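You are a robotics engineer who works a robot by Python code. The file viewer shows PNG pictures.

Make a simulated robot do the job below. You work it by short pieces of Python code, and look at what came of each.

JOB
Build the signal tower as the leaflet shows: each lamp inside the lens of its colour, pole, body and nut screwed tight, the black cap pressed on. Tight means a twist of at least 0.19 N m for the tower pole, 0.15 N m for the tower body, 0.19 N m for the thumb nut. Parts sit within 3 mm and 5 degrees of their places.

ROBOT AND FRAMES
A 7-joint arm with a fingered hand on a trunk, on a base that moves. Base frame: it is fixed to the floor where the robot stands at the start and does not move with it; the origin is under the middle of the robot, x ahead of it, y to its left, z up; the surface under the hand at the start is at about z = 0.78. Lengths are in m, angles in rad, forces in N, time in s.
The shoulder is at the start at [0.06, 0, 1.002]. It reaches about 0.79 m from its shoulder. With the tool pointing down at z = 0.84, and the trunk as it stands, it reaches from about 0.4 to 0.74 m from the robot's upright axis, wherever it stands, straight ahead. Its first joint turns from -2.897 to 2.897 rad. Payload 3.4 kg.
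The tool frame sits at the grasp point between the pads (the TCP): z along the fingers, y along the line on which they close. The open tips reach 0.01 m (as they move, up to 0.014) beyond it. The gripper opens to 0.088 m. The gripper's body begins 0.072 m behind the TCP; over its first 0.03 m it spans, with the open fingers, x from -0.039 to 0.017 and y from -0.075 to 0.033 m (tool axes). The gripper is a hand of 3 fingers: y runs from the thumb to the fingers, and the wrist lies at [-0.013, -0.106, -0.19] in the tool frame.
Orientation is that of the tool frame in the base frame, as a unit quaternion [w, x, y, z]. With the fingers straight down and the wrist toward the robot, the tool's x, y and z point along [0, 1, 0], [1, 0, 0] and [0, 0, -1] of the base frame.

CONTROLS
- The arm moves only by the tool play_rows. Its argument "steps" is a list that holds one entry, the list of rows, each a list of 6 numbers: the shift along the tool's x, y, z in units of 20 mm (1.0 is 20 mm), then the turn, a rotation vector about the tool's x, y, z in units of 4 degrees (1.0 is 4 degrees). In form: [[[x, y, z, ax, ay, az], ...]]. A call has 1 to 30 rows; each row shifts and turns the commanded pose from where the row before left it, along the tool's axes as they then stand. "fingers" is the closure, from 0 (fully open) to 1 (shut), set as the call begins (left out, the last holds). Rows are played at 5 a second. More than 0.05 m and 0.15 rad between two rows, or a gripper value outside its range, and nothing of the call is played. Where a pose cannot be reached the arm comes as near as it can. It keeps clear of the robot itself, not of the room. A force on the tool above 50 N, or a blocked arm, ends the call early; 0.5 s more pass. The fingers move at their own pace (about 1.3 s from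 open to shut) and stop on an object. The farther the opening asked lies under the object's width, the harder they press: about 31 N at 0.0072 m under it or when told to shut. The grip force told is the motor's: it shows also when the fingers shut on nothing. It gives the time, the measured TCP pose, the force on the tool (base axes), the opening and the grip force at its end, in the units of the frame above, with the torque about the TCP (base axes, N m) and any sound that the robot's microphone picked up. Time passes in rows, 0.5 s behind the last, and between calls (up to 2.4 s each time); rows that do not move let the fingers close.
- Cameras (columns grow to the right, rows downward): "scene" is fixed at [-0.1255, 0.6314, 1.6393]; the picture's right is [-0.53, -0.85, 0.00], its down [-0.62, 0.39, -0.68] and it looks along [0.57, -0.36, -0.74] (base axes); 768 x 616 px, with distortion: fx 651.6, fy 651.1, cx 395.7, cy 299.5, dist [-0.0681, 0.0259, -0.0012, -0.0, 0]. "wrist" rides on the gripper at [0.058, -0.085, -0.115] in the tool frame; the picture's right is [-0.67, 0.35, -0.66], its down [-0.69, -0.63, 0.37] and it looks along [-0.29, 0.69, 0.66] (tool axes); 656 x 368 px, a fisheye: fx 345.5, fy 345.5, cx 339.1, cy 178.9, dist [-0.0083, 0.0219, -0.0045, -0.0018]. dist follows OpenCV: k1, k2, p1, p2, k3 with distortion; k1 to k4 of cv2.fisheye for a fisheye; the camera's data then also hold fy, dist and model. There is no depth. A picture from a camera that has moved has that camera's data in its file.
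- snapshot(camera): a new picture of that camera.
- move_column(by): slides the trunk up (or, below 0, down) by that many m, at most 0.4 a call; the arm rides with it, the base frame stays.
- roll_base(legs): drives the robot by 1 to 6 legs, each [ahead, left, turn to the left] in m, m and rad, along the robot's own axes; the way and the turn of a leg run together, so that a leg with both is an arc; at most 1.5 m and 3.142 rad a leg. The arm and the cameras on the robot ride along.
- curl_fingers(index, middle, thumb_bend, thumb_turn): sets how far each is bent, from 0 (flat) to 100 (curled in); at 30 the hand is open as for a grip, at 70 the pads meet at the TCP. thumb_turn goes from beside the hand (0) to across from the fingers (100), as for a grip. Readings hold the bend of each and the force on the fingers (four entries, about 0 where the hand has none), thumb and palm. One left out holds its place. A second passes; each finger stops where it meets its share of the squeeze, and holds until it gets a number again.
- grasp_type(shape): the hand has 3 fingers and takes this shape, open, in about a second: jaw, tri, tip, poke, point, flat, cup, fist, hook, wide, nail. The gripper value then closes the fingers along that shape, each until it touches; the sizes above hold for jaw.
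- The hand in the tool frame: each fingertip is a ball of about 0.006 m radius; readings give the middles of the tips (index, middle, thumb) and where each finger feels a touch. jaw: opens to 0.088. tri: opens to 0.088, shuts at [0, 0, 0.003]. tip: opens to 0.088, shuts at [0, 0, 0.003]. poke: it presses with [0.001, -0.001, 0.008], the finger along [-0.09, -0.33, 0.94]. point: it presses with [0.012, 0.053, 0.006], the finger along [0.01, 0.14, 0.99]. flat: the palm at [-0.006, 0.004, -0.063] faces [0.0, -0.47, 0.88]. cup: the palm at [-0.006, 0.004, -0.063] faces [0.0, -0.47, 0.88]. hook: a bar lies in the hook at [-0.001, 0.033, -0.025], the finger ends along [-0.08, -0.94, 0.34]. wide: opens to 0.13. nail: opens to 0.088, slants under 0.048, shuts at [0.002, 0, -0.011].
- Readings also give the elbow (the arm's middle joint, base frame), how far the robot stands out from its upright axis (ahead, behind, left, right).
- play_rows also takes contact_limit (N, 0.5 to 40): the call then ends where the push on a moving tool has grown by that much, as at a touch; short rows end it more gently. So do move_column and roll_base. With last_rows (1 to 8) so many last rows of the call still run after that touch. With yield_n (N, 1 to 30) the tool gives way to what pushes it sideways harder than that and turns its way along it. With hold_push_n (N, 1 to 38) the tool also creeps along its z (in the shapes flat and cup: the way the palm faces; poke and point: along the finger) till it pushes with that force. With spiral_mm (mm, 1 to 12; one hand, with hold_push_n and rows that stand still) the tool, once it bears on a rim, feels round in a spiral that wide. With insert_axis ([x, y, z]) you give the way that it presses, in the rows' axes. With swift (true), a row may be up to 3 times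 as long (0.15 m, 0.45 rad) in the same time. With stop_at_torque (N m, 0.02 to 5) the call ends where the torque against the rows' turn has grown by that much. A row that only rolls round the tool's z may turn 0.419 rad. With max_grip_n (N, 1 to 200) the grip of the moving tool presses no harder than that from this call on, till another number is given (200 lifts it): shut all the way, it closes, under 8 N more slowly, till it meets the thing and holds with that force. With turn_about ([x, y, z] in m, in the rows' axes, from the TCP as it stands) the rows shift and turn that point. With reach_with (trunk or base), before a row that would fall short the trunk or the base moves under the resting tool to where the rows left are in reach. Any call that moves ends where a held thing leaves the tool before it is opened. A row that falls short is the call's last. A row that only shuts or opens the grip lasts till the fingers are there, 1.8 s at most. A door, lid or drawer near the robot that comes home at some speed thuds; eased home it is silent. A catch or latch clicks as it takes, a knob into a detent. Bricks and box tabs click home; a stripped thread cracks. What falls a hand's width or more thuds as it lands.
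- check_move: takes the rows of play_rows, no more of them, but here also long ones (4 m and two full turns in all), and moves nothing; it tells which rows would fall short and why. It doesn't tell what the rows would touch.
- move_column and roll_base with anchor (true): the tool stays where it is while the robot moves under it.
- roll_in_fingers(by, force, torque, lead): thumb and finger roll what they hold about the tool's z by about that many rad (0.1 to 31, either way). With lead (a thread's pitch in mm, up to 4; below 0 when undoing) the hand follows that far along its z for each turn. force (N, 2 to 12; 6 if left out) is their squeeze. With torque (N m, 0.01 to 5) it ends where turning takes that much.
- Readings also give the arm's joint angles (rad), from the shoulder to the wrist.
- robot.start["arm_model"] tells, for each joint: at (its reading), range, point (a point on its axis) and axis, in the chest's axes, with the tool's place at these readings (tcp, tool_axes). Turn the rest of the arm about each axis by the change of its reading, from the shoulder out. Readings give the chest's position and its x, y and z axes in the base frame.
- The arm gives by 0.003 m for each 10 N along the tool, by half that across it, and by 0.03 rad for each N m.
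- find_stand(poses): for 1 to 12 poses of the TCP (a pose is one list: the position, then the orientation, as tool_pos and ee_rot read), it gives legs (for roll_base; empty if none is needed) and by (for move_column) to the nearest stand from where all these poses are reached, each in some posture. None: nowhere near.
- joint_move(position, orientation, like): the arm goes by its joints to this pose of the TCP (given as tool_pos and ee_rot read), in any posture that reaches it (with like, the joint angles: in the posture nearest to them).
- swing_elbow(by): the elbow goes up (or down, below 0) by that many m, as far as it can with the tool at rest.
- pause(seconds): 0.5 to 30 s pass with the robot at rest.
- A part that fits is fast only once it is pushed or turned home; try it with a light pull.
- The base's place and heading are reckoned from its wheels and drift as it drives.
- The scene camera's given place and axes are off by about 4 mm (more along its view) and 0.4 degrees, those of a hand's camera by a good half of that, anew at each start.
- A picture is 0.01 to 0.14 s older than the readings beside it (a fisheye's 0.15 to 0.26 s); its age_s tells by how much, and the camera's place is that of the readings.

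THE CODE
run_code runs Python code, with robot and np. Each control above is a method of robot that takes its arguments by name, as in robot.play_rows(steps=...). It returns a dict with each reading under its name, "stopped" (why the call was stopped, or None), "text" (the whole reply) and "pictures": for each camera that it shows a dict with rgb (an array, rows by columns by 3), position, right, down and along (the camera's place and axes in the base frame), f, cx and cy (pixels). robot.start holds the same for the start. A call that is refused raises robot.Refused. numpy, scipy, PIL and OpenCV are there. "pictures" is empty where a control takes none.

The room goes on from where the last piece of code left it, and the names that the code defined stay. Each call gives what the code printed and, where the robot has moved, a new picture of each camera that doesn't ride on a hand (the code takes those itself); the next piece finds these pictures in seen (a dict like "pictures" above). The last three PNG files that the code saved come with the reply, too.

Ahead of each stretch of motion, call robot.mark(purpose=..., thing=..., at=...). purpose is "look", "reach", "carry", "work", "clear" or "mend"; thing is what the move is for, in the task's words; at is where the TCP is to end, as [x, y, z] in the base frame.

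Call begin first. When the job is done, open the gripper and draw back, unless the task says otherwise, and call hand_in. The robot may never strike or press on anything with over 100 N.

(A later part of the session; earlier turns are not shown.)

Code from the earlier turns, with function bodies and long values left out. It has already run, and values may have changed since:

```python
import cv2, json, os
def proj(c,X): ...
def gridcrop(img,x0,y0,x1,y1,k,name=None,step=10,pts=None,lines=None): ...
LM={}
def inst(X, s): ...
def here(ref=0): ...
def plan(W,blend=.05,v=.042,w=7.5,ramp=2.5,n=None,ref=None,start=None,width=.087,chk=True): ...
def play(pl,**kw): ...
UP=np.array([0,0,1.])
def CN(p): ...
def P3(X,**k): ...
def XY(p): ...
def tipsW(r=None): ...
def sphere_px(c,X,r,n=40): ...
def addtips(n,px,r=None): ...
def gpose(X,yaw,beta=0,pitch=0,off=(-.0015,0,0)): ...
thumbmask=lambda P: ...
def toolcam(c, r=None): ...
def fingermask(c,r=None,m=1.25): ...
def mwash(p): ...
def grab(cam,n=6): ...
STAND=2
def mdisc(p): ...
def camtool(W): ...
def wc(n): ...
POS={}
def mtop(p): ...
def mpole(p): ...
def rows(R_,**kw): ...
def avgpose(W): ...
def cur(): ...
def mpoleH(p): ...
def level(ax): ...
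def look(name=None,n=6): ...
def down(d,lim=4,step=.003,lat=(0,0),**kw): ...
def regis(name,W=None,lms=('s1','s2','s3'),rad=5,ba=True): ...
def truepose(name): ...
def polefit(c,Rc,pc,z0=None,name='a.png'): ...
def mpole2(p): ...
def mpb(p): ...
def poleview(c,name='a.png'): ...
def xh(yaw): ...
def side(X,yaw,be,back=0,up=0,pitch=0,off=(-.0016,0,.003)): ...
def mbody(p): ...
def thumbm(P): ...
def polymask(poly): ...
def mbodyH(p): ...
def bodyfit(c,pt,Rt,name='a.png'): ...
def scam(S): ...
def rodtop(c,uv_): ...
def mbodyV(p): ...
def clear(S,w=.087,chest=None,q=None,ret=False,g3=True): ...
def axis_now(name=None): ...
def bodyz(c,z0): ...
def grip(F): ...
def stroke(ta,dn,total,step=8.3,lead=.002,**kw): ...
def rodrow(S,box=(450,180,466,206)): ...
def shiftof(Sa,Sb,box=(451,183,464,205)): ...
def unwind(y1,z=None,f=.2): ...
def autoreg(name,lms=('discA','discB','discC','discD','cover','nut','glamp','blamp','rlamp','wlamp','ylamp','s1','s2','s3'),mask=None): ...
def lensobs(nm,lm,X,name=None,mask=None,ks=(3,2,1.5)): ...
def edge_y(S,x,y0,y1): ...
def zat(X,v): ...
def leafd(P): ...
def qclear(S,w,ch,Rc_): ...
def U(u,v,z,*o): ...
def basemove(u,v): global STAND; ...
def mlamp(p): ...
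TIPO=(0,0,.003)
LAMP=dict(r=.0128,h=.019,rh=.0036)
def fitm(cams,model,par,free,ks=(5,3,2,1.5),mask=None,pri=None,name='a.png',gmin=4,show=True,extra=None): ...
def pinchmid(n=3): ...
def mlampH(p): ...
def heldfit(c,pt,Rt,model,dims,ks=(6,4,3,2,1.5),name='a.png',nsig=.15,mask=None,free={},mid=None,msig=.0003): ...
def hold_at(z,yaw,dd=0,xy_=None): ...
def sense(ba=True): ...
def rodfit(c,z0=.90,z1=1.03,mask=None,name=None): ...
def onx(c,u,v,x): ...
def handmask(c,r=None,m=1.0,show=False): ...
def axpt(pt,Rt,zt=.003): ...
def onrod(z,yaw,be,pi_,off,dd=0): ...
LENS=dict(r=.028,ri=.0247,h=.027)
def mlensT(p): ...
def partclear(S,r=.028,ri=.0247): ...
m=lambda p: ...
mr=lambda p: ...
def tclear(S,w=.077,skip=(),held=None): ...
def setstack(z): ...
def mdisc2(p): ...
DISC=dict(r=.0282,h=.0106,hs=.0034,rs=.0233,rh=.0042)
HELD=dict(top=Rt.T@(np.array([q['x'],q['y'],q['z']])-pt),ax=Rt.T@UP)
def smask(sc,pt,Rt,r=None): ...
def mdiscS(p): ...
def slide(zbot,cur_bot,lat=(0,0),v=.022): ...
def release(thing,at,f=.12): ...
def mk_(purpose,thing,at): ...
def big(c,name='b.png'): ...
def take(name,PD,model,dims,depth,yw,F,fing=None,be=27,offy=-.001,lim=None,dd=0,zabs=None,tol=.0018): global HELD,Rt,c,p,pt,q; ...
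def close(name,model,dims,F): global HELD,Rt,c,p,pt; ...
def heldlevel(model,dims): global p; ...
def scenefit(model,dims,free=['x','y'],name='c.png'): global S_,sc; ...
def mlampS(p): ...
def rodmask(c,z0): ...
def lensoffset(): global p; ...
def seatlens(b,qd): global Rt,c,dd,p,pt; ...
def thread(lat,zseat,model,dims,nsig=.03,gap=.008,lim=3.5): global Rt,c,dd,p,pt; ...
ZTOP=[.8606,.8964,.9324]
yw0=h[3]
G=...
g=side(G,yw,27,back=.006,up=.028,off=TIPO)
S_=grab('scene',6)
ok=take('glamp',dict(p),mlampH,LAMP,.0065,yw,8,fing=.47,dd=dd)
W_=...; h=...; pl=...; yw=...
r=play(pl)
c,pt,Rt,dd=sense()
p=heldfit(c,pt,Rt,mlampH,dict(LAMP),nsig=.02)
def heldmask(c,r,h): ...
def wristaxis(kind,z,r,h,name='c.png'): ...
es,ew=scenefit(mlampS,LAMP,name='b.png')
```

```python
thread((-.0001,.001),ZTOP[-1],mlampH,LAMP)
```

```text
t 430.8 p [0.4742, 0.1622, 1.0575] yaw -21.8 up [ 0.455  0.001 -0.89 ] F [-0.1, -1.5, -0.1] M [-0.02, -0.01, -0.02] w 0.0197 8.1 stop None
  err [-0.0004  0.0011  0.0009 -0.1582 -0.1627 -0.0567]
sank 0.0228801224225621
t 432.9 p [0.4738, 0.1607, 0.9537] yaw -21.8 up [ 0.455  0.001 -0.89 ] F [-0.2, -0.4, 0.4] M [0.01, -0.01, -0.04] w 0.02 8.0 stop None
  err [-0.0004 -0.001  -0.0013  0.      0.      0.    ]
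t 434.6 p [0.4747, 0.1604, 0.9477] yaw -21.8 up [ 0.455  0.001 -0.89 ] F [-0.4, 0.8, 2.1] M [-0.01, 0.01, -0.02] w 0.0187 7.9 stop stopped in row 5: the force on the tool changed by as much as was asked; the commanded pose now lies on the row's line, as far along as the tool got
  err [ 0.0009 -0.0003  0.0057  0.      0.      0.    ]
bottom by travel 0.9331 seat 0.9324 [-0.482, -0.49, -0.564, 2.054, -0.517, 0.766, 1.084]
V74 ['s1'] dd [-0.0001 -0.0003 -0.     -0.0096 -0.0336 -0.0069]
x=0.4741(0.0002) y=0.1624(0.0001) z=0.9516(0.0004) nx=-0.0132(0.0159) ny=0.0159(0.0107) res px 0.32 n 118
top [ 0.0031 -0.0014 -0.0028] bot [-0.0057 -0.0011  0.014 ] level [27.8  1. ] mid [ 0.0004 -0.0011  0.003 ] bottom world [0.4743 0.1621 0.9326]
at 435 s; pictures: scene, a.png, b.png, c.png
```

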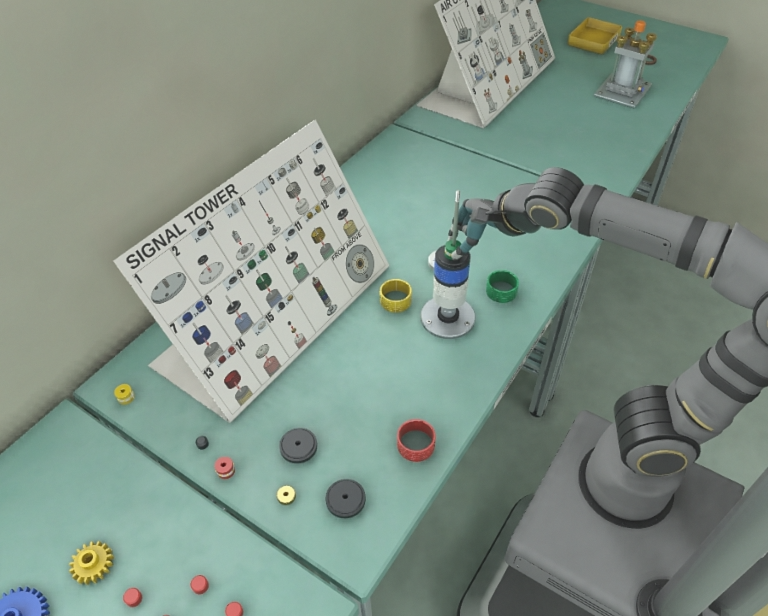

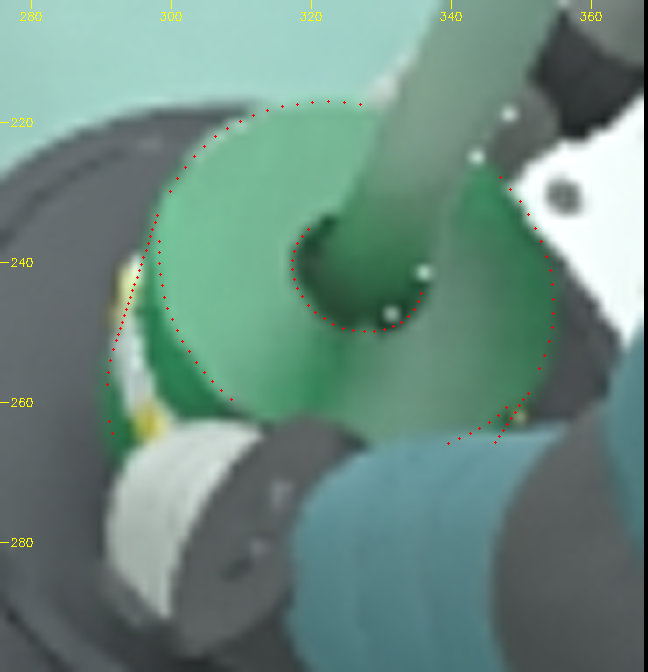

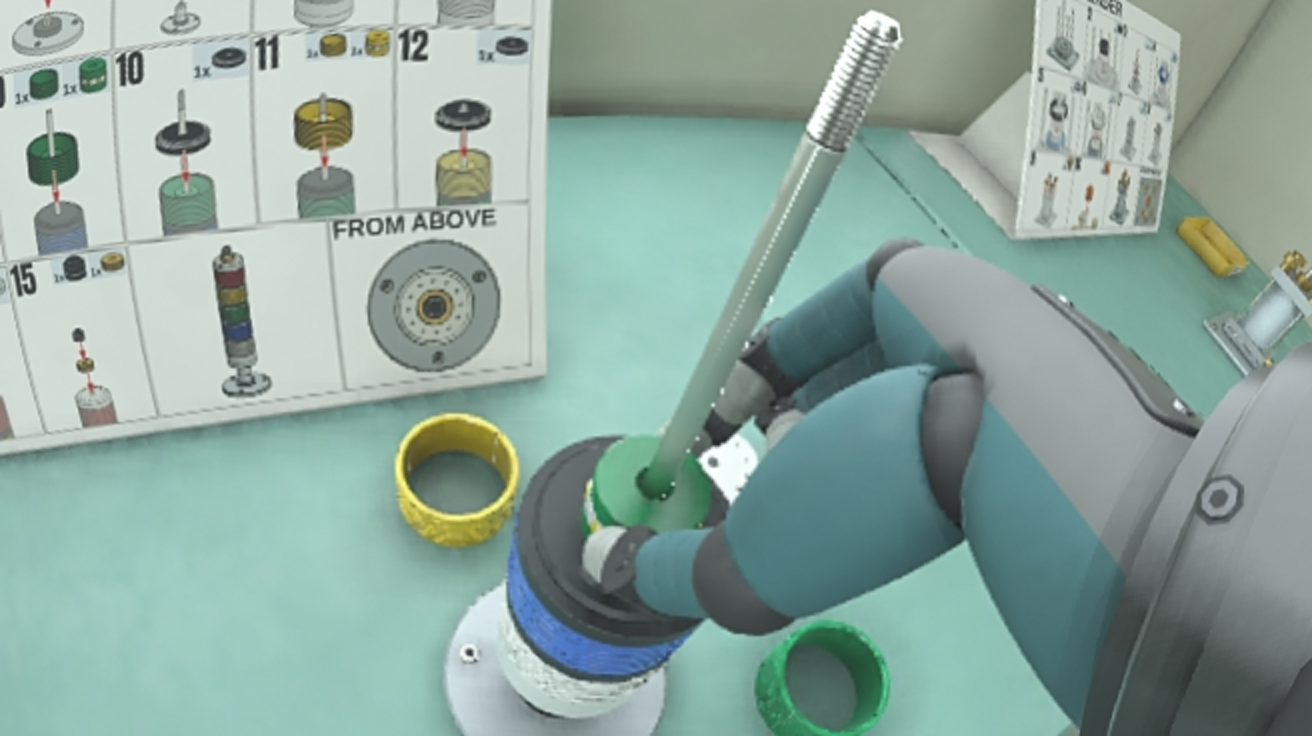

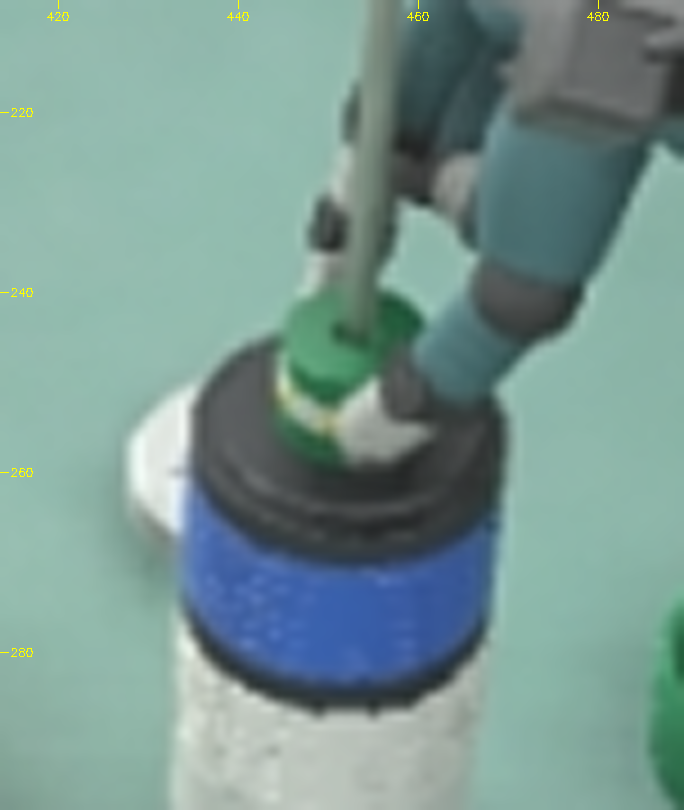

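```python
setstack(.936);h=here(0);yw0=h[3];yw=-22
G=inst(POS['glens'],STAND)-[0,0,.0065]
g=side(G,yw,27,back=.008,up=.03,off=TIPO)
W_=[h+np.r_[-.075*xh(yw0)+[0.005,0,.016],0,0,0],np.r_[g[:2]+[-.004,0],.9,g[3:]],g]
pl=plan(W_+[side(G,yw,27,off=TIPO)],blend=.04,v=.036,width=.077);tclear(pl[0],skip=['glens']);clear(pl[0][2:],.077)
release('green lamp',W_[0])
mk_('reach','green lens',side(G,yw,27,off=TIPO))
r=play(plan(W_,blend=.04,v=.036,chk=False));print(r['joint angles'])
c,pt,Rt,dd=sense()
p=fitm(c,mlensT,P3(inst(POS['glens'],STAND),**LENS),['x','y','z'],mask=handmask(c),gmin=2);print(inst(POS['glens'],STAND))
big(c)
```

```text
clear {'tower': (0.024, 0, 4), 'stack': (0.014, 0, 9)} ikerr 0.0000 j6 0.36 q [ 0.39 -0.23 -0.36  2.39  0.79  0.36 -0.45]
10 rows; every row is in reach
fingertips at the last pose, as now bent (base frame): [[0.483, 0.04, 0.801], [0.456, 0.018, 0.845], [0.453, 0.054, 0.801]]
parts {}
clear {'tower': (0.061, 0, 9), 'stack': (0.043, 0, 9)} ikerr 0.0000 j6 0.32 q [ 0.09 -0.28 -0.63  2.39  0.58  0.32 -0.28]
t 436.4 p [0.4749, 0.1606, 0.9472] yaw -21.8 up [ 0.455  0.001 -0.89 ] F [0.3, -1.5, -0.2] M [0.03, 0.02, 0.0] w 0.0755 0.2 stop None
t 439.1 p [0.4657, 0.0359, 0.8338] yaw -21.8 up [ 0.455  0.001 -0.89 ] F [0.5, 0.9, -0.5] M [0.01, -0.01, -0.03] w 0.0755 0.1 stop None
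  err [-0.0016 -0.0005  0.0001  0.1899  0.0778 -0.0315]
[-0.248, -0.483, -0.894, 2.335, -0.14, 0.394, 0.36]
V75 ['cover', 's2', 's3'] dd [-0.0001 -0.0003 -0.0004 -0.0265 -0.0353  0.0255]
x=0.4726(0.0002) y=0.0434(0.0001) z=0.8085(0.0004) res px 0.16 n 131
[0.4708 0.045  0.8075]
at 439 s; pictures: scene, a.png, b.png
```

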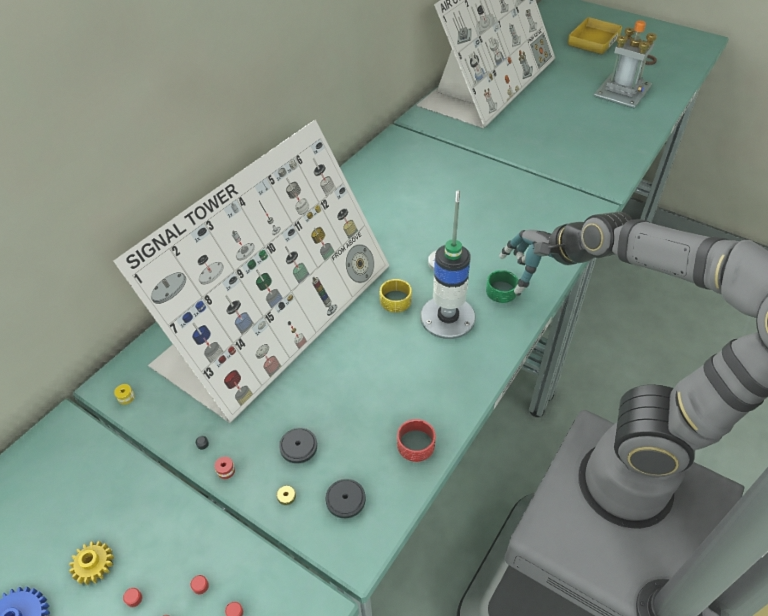

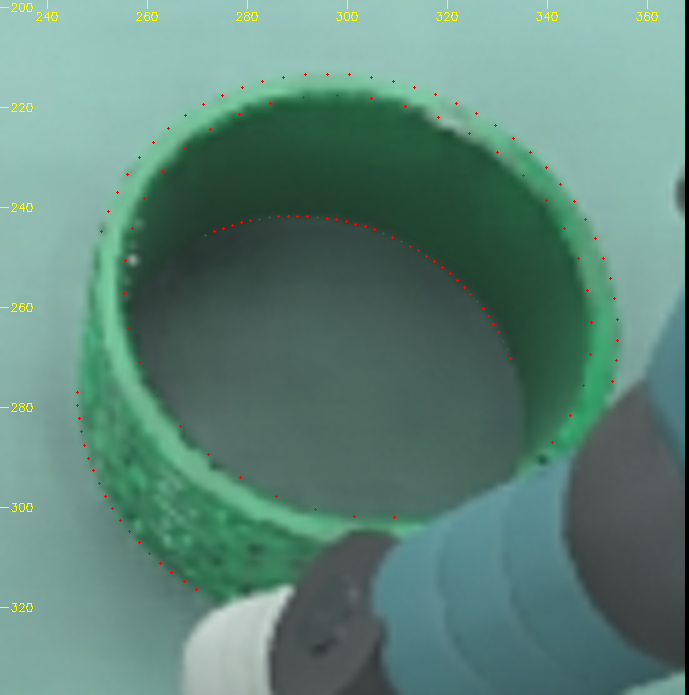

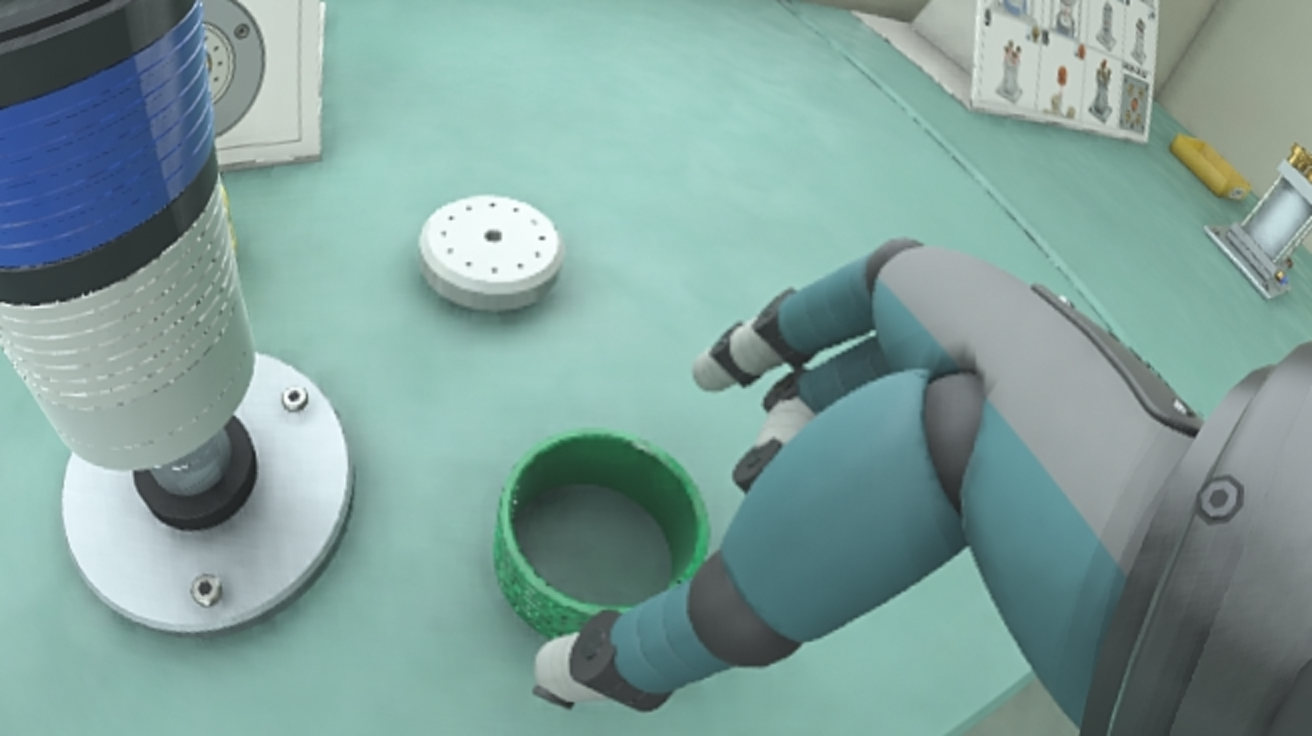

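```python
ok=take('glens',dict(p),mlensT,LENS,.0065,yw,8,offy=-.002,dd=dd)
if ok:
    heldlevel(mlensT,LENS)
    yw=-40
    a=hold_at(1.095,yw);b=hold_at(ZTOP[-1]+.012,yw);h=here(0)
    W_=[h+[0,-.003,.06,0,0,0],np.r_[h[:2]+[0,.008],a[2]-.015,h[3:]+[-10,0,0]],a+[0,0,.012,0,0,0],b]
    pl=plan(W_,blend=[.04,.06,.04],v=.034,ramp=3,width=.056);partclear(pl[0]);tclear(pl[0],.056,held=.028)
```

```text
t 440.8 p [0.4738, 0.0412, 0.8037] yaw -22.3 up [ 0.447 -0.003 -0.895] F [0.9, -0.5, 0.2] M [0.0, -0.03, 0.02] w 0.0755 0.1 stop None
  err [-0.0001  0.0001 -0.0006 -0.295  -0.425   0.1326]
V76 ['cover', 's2', 's3'] dd [ 0.0001  0.0003 -0.0002 -0.0001  0.0153  0.0256]
x=0.4726(0.0001) y=0.0435(0.0001) res px 0.23 n 112
in tool [ 0.0005 -0.0026  0.0022] lat -0.0002 dz 0.0008
t 442.6 p [0.4738, 0.0412, 0.8036] yaw -22.3 up [ 0.447 -0.003 -0.895] F [0.1, 0.1, 0.7] M [-0.01, 0.03, 0.0] w 0.0504 7.9 stop None
   [[-0.0001, 0.032, 0.0028], [-0.0064, -0.0029, -0.0456], [-0.0002, -0.0309, 0.0034]] [8.1, 0.1, 0.1, 0.0, 8.0, 0.0]
[[0.0014, 0.0285, 0.0032], None, [0.0012, -0.0269, 0.0016]]
V77 ['cover', 's2', 's3'] dd [ 0.0002  0.0003  0.0001 -0.0108  0.0249  0.0004]
x=0.4758(0.0002) y=0.0435(0.0001) z=0.8073(0.0003) nx=-0.0040(0.0053) ny=0.0229(0.0055) res px 0.20 n 116
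top [ 0.0041  0.0005 -0.0024] bot [-0.0085  0.0009  0.0215] level [27.7  0.8] mid [0.0013 0.0008 0.0024] bottom world [0.4759 0.0428 0.7804]
x=0.4758(0.0002) y=0.0430(0.0001) z=0.8077(0.0003) res px 0.24 n 114
{'top': array([ 0.0038,  0.0007, -0.0029]), 'ax': array([ 0.4473, -0.0022, -0.8944]), 'h': 0.027, 'bot': array([-0.0082,  0.0007,  0.0213])}
clear {'tower': (0.014, 18, 4), 'stack': (0.018, 18, 6)} ikerr 0.0000 j6 0.31 q [ 0.19 -0.39  0.06  2.   -0.4   0.87  1.32]
19 rows; every row is in reach
fingertips at the last pose, as now bent (base frame): [[0.495, 0.142, 0.965], [0.45, 0.142, 1.005], [0.447, 0.182, 0.965]]
part-rod clearance 0.0217 at row 13
parts {}
at 443 s; pictures: scene, a.png, b.png
```

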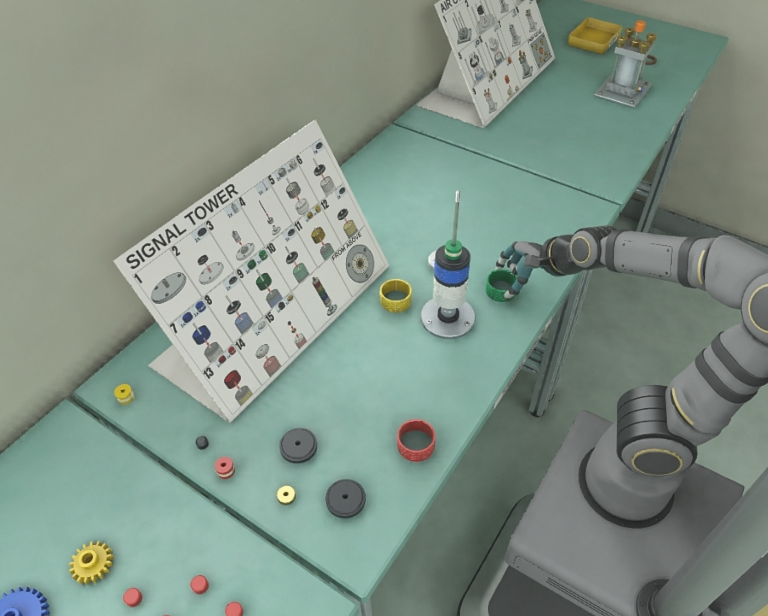

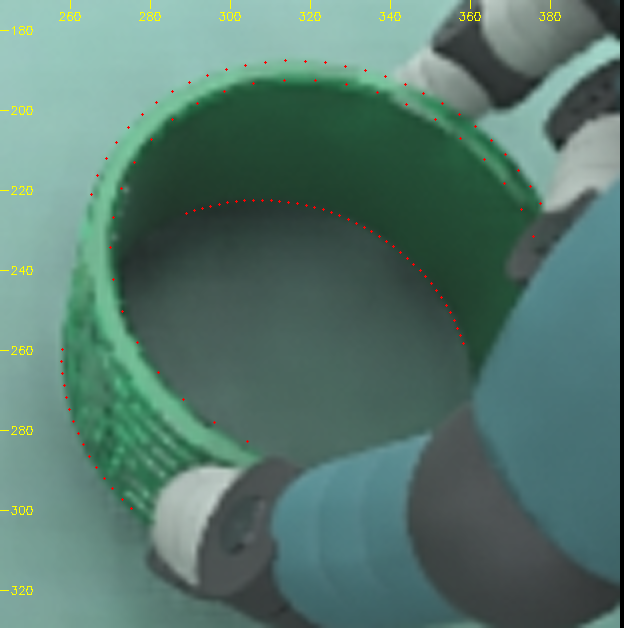

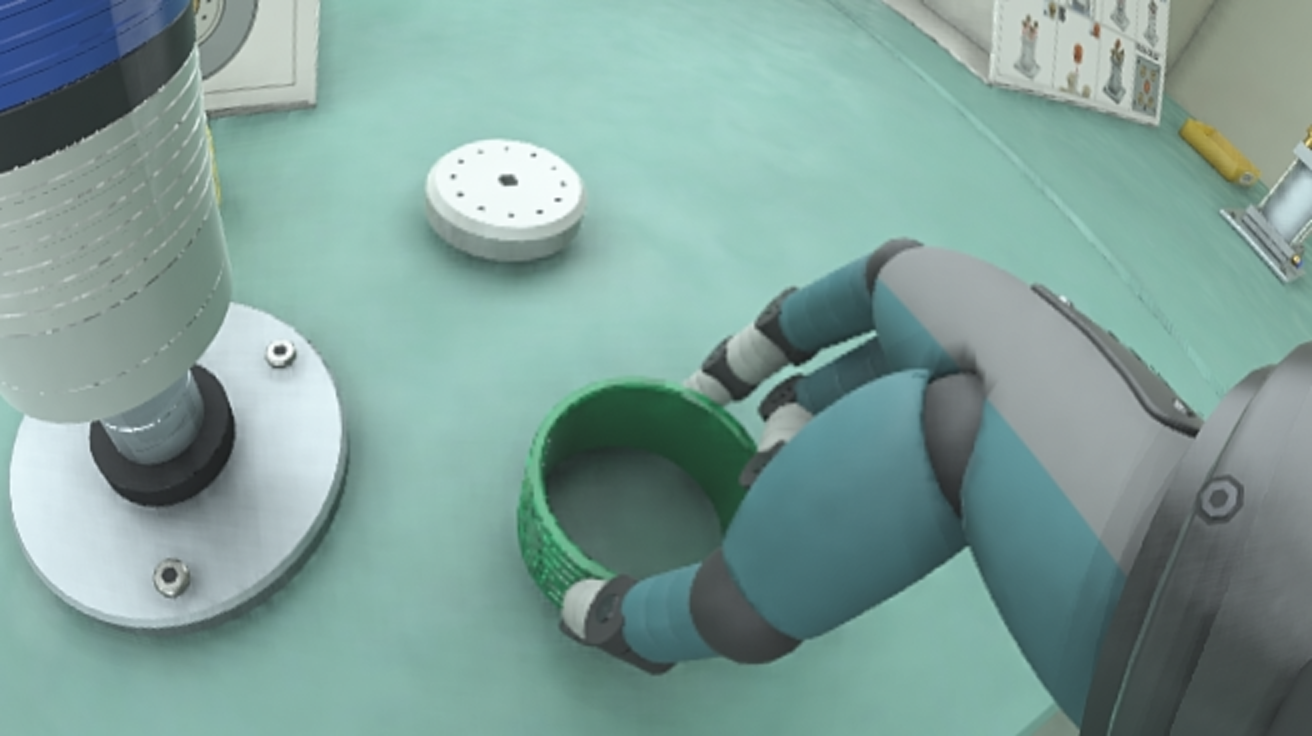

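```python
clear(pl[0][:12],.056)
mk_('carry','green lens',hold_at(ZTOP[-1]-.003,yw))
r=play(pl);print(r['joint angles'])
c,pt,Rt,dd=sense()
b,qd=lensoffset()
```

```text
clear {'tower': (0.063, 11, 9), 'stack': (0.071, 0, 10)} ikerr 0.0000 j6 0.31 q [ 0.55 -0.25  0.16  1.35 -0.08  1.27  0.85]
t 447.0 p [0.4712, 0.1612, 0.9686] yaw -39.8 up [ 0.453 -0.005 -0.891] F [0.1, -0.3, -0.7] M [-0.03, 0.02, 0.03] w 0.0501 8.1 stop None
  err [-0.     -0.0002  0.0015  0.1939  0.3733  0.1535]
[-0.059, -0.396, -0.126, 1.988, -0.52, 0.904, 1.408]
V78 ['s1'] dd [-0.     -0.      0.     -0.001  -0.0033 -0.0028]
x=0.4727(0.0002) y=0.1626(0.0001) z=0.9725(0.0003) nx=-0.0066(0.0052) ny=0.0178(0.0054) res px 0.19 n 102
top [ 0.004   0.0004 -0.0024] bot [-0.0085  0.001   0.0215] level [27.4  1.2] mid [0.001  0.001  0.0025] bottom world [0.4729 0.1621 0.9456]
x=0.4735(0.0001) y=0.1619(0.0001) res px 0.15 n 75
axis [0.4731 0.1626 0.8066] lens-axis [-0.0002 -0.0005] lens-disc [-0.0006  0.0003]
at 447 s; pictures: scene, a.png, c.png, b.png
```

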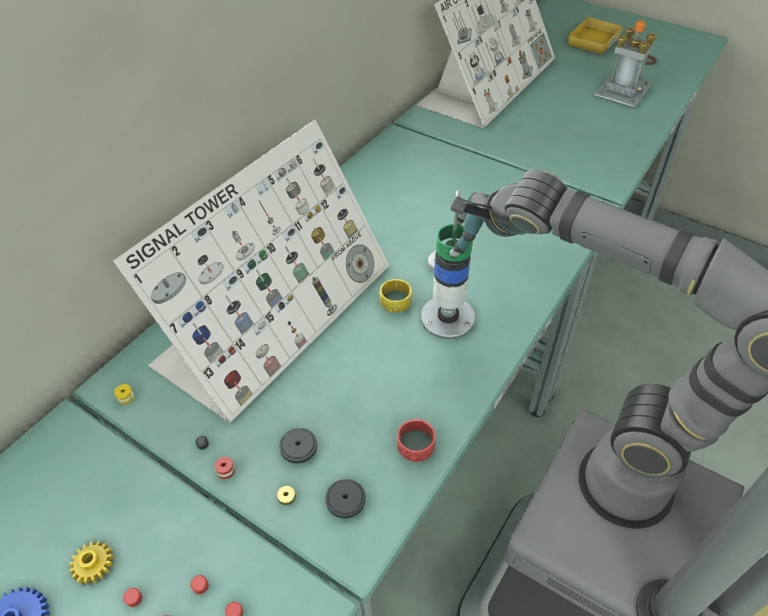

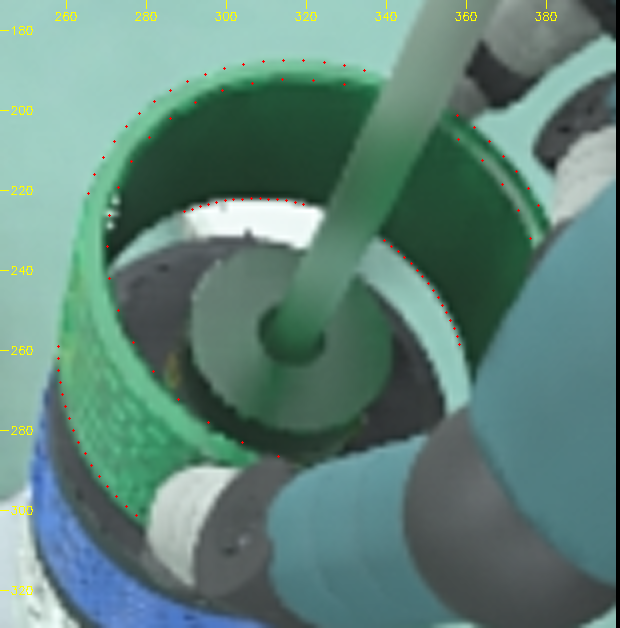

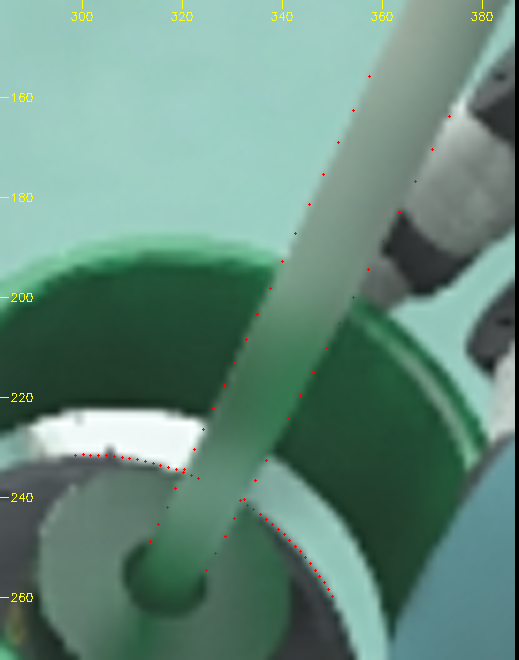

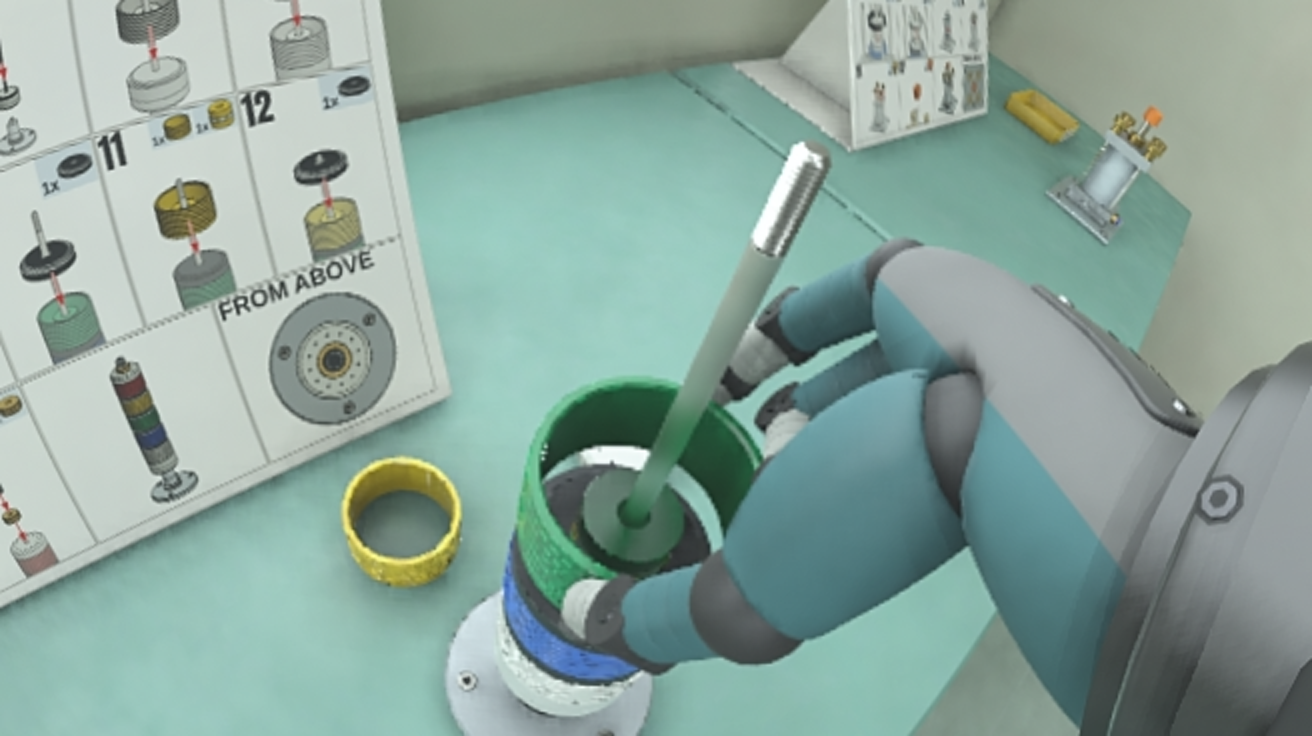

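```python
seatlens(b,qd)
setstack(.957);h=here(0);yw0=h[3]
for nm,yw in(('discC',-25),('discC',-10),('discB',-10),('discB',10),('discB',-30)):
    G=inst(LM[nm],STAND);G[2]=.7875
    g=side(G,yw,27,back=.006,up=.028,off=TIPO)
    W_=[h+np.r_[-.075*xh(yw0)+[-.01,0.005,.025],0,0,0],np.r_[.345,.17,.97,yw0,27,0],np.r_[g[:2]+[-.01,-.1],.885,g[3:]],g]
    print(nm,yw);pl=plan(W_+[side(G,yw,27,off=TIPO)],blend=.05,v=.042,width=.077);tclear(pl[0],skip=[nm]);clear(pl[0][2:],.077)
```

```text
t 449.2 p [0.4705, 0.1613, 0.9521] yaw -39.8 up [ 0.451 -0.004 -0.893] F [0.1, 0.5, 1.7] M [0.02, -0.03, 0.02] w 0.0497 8.2 stop stopped in row 8: the force on the tool changed by as much as was asked; the commanded pose now lies on the row's line, as far along as the tool got
  err [-0.0008  0.0006  0.0037  0.0634 -0.0938  0.0028]
sank 0.0165 of 0.0162
V79 ['s1'] dd [ 0.0001  0.0002 -0.      0.0061  0.0222  0.0091]
x=0.4716(0.0001) y=0.1615(0.0001) res px 0.37 n 65
top z 0.956319652615104 expected 0.9567
discC -25
clear {'leaf': (0.075, 15, 6), 'tower': (0.025, 0, 4), 'stack': (0.008, 0, 6)} ikerr 0.0000 j6 0.86 q [-0.75  0.35  0.02  1.77 -0.97  0.88  2.4 ]
16 rows; every row is in reach
fingertips at the last pose, as now bent (base frame): [[0.41, 0.486, 0.787], [0.366, 0.472, 0.83], [0.352, 0.512, 0.788]]
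parts {'discB': (0.034, 15, 8), 'nut': (0.017, 15, 9)}
clear {'leaf': (0.075, 13, 6), 'tower': (0.062, 0, 6), 'stack': (0.044, 0, 6)} ikerr 0.0000 j6 0.88 q [-0.75  0.35  0.02  1.77 -0.97  0.88  2.4 ]
discC -10
clear {'leaf': (0.066, 15, 6), 'tower': (0.025, 0, 4), 'stack': (0.008, 0, 6)} ikerr 0.0000 j6 0.62 q [-0.67  0.26  0.03  1.89 -1.    0.62  2.2 ]
16 rows; every row is in reach
fingertips at the last pose, as now bent (base frame): [[0.412, 0.494, 0.787], [0.373, 0.47, 0.83], [0.35, 0.505, 0.788]]
parts {'discB': (0.031, 15, 8), 'nut': (0.026, 15, 9)}
clear {'leaf': (0.066, 13, 6), 'tower': (0.062, 0, 6), 'stack': (0.044, 0, 6)} ikerr 0.0000 j6 0.62 q [-0.67  0.26  0.02  1.89 -1.    0.62  2.2 ]
discB -10
clear {'tower': (0.025, 0, 4), 'stack': (0.008, 0, 6)} ikerr 0.0000 j6 0.80 q [-0.91  0.09  0.07  2.11 -1.04  0.8   2.46]
16 rows; every row is in reach
fingertips at the last pose, as now bent (base frame): [[0.301, 0.476, 0.787], [0.262, 0.452, 0.83], [0.239, 0.487, 0.788]]
parts {'rlens': (0.043, 15, 4), 'discC': (0.033, 15, 6)}
clear {'tower': (0.062, 0, 6), 'stack': (0.044, 0, 6)} ikerr 0.0000 j6 0.80 q [-0.91  0.09  0.07  2.11 -1.03  0.8   2.46]
discB 10
clear {'tower': (0.026, 0, 4), 'stack': (0.008, 0, 6)} ikerr 0.0000 j6 0.45 q [-0.73 -0.01  0.12  2.23 -1.06  0.45  2.15]
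16 rows; every row is in reach
fingertips at the last pose, as now bent (base frame): [[0.301, 0.487, 0.787], [0.273, 0.451, 0.83], [0.239, 0.476, 0.788]]
parts {'rlens': (0.048, 15, 3), 'discC': (0.025, 15, 6), 'nut': (0.04, 15, 6)}
clear {'tower': (0.063, 0, 6), 'stack': (0.046, 0, 6)} ikerr 0.0000 j6 0.45 q [-0.74 -0.01  0.11  2.23 -1.06  0.45  2.15]
discB -30
clear {'tower': (0.025, 0, 4), 'stack': (0.008, 0, 6)} ikerr 0.0000 j6 0.86 q [-1.01  0.24  0.05  1.92 -0.91  1.11  2.66]
16 rows; every row is in reach
fingertips at the last pose, as now bent (base frame): [[0.298, 0.466, 0.787], [0.253, 0.456, 0.83], [0.243, 0.497, 0.788]]
parts {'rlens': (0.039, 12, 6), 'discC': (0.046, 15, 6)}
clear {'tower': (0.062, 0, 6), 'stack': (0.044, 0, 6)} ikerr 0.0000 j6 0.99 q [-1.01  0.24  0.04  1.92 -0.91  1.1   2.66]
at 449 s; pictures: scene, a.png, c.png
```

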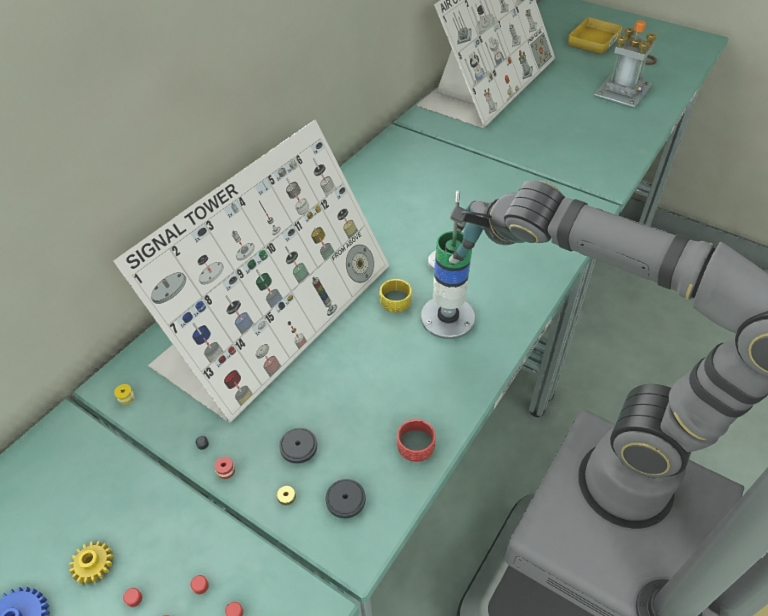

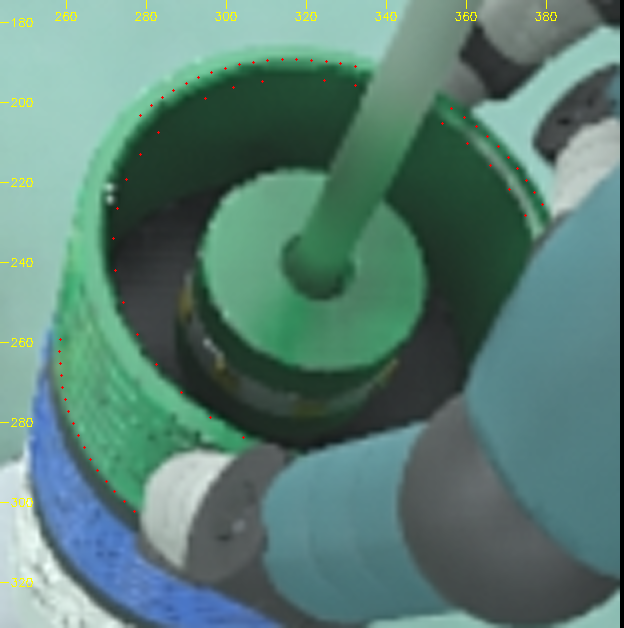

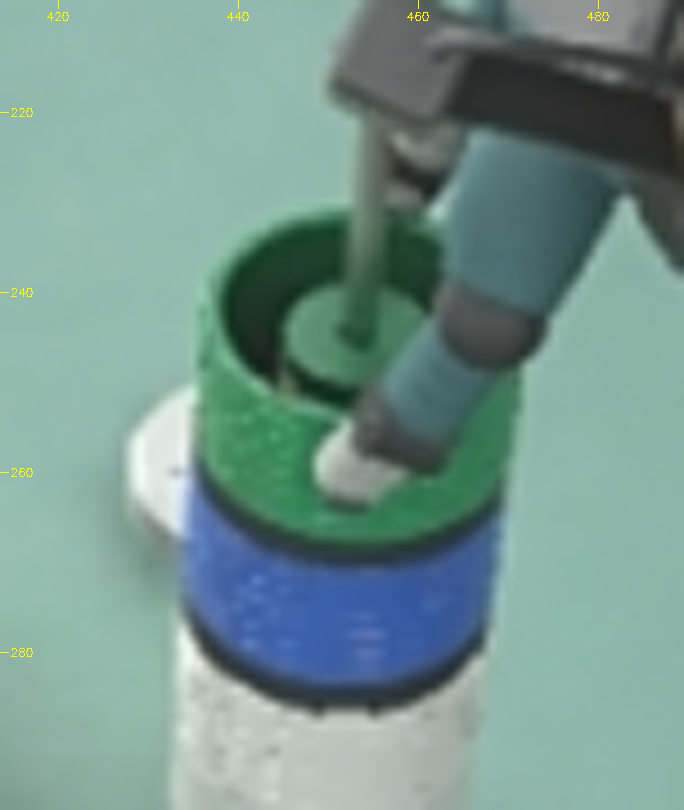

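```python
nm,yw='discB',-20
G=inst(LM[nm],STAND);G[2]=.7875
g=side(G,yw,27,back=.006,up=.028,off=TIPO)
W_=[h+np.r_[-.075*xh(yw0)+[-.01,0.005,.025],0,0,0],np.r_[.345,.17,.97,yw0,27,0],np.r_[g[:2]+[.005,-.08],.885,g[3:]],g]
pl=plan(W_+[side(G,yw,27,off=TIPO)],blend=.05,v=.042,width=.077);tclear(pl[0],skip=[nm])
release('green lens',W_[0])
mk_('reach','black disc',side(G,yw,27,off=TIPO))
r=play(plan(W_,blend=.05,v=.042,chk=False));print(r['joint angles'])
c,pt,Rt,dd=sense()
p=fitm(c,mdisc2,P3(inst(LM[nm],STAND),**DISC),['x','y','z'],mask=handmask(c),gmin=1.5);print(inst(LM[nm],STAND))
big(c)
```

```text
clear {'tower': (0.025, 0, 4), 'stack': (0.008, 0, 6)} ikerr 0.0000 j6 0.86 q [-0.97  0.16  0.06  2.02 -0.98  0.96  2.57]
16 rows; every row is in reach
fingertips at the last pose, as now bent (base frame): [[0.3, 0.471, 0.787], [0.257, 0.454, 0.83], [0.241, 0.492, 0.788]]
parts {'rlens': (0.042, 15, 4), 'discC': (0.039, 15, 6)}
t 450.5 p [0.4705, 0.1608, 0.9523] yaw -39.8 up [ 0.451 -0.004 -0.893] F [-0.4, -0.6, 0.4] M [0.02, 0.0, -0.02] w 0.0768 0.2 stop None
t 455.1 p [0.2658, 0.4748, 0.8167] yaw -20.0 up [ 0.451  0.    -0.892] F [0.3, 0.4, 0.6] M [0.01, -0.02, -0.02] w 0.0769 0.0 stop None
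  err [-0.0013  0.0009 -0.0015 -0.0068 -0.1841 -0.0022]
[-0.949, 0.098, 0.075, 2.002, -0.925, 1.005, 2.477]
V80 [] dd [-0.  0.  0. -0. -0. -0.]
x=0.2685(0.0002) y=0.4827(0.0001) z=0.7919(0.0004) res px 0.13 n 136
[0.2696 0.4808 0.7934]
at 455 s; pictures: scene, a.png, b.png
```

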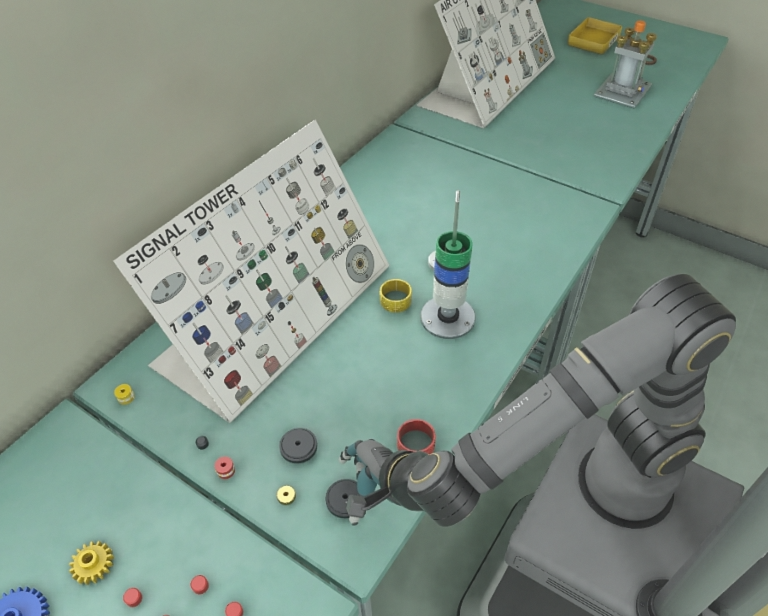

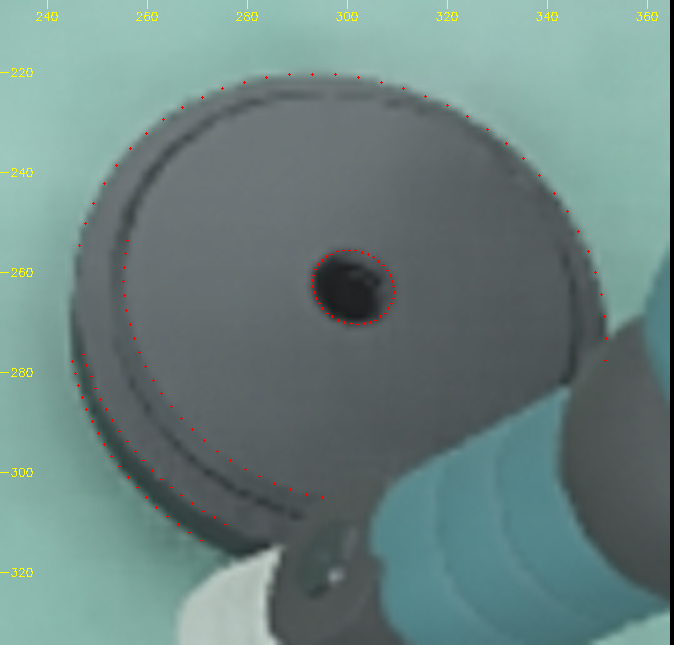

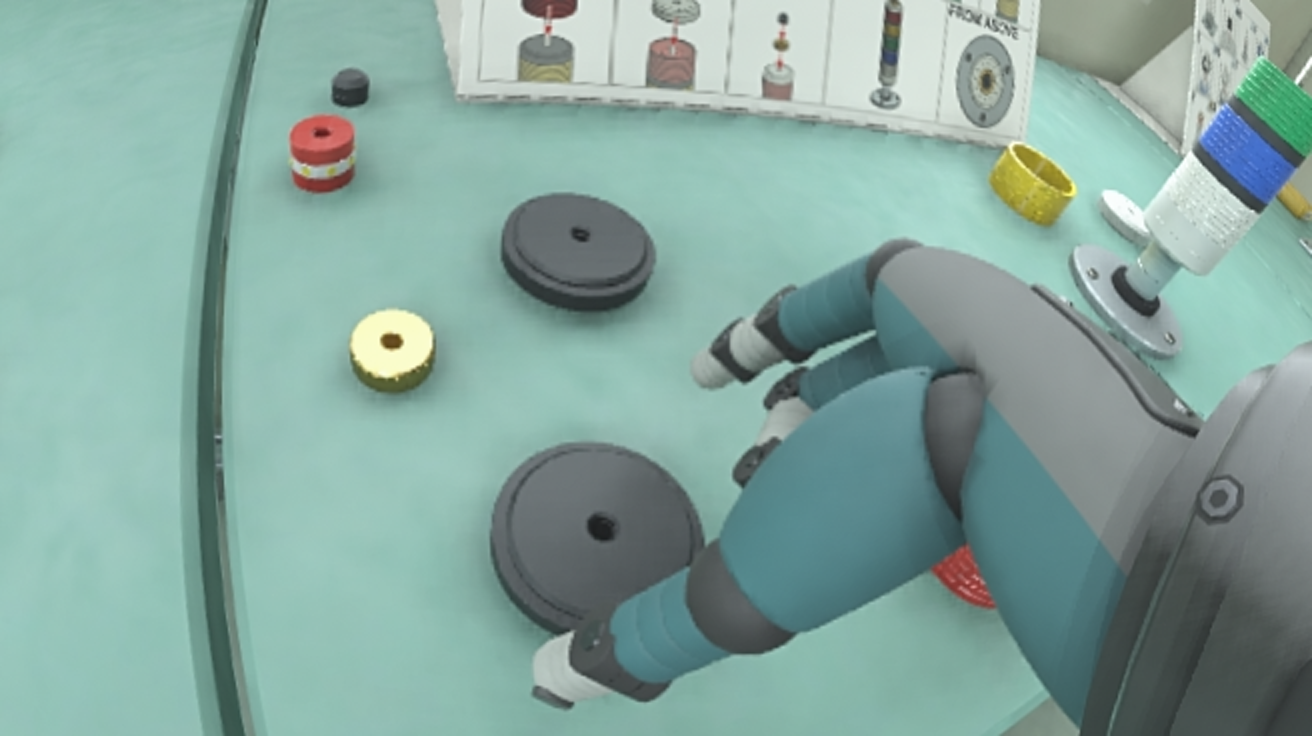

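```python
ok=take(nm,dict(p),mdisc2,DISC,.0047,yw,12,offy=-.002,lim=2.5,dd=dd)
if ok:
    heldlevel(mdisc2,DISC)
    yw=-22
    a=hold_at(1.067,yw);h=here(0)
    W_=[h+[0.003,-.003,.06,0,0,0],np.r_[a[:2]+(h[:2]-a[:2])*.35,a[2]+.014,a[3:]],a+[0,0,.02,0,0,0],a]
    pl=plan(W_,blend=[.04,.06,.02],v=.04,ramp=3,width=.056);partclear(pl[0],.028,.004);tclear(pl[0],.056,held=.028)
```

```text
t 456.9 p [0.2705, 0.4813, 0.7906] yaw -20.0 up [ 0.457  0.005 -0.889] F [-0.5, -0.1, 0.4] M [0.02, -0.02, 0.03] w 0.0769 0.2 stop None
  err [ 0.0006  0.0006  0.0008 -0.0048  0.2028 -0.2731]
V81 [] dd [-0. -0.  0. -0. -0. -0.]
x=0.2691(0.0001) y=0.4812(0.0001) res px 0.16 n 131
in tool [-0.0018 -0.0021  0.0027] lat -0.0021 dz -0.0007
NOT GRIPPED
at 457 s; pictures: scene, a.png, b.png
```

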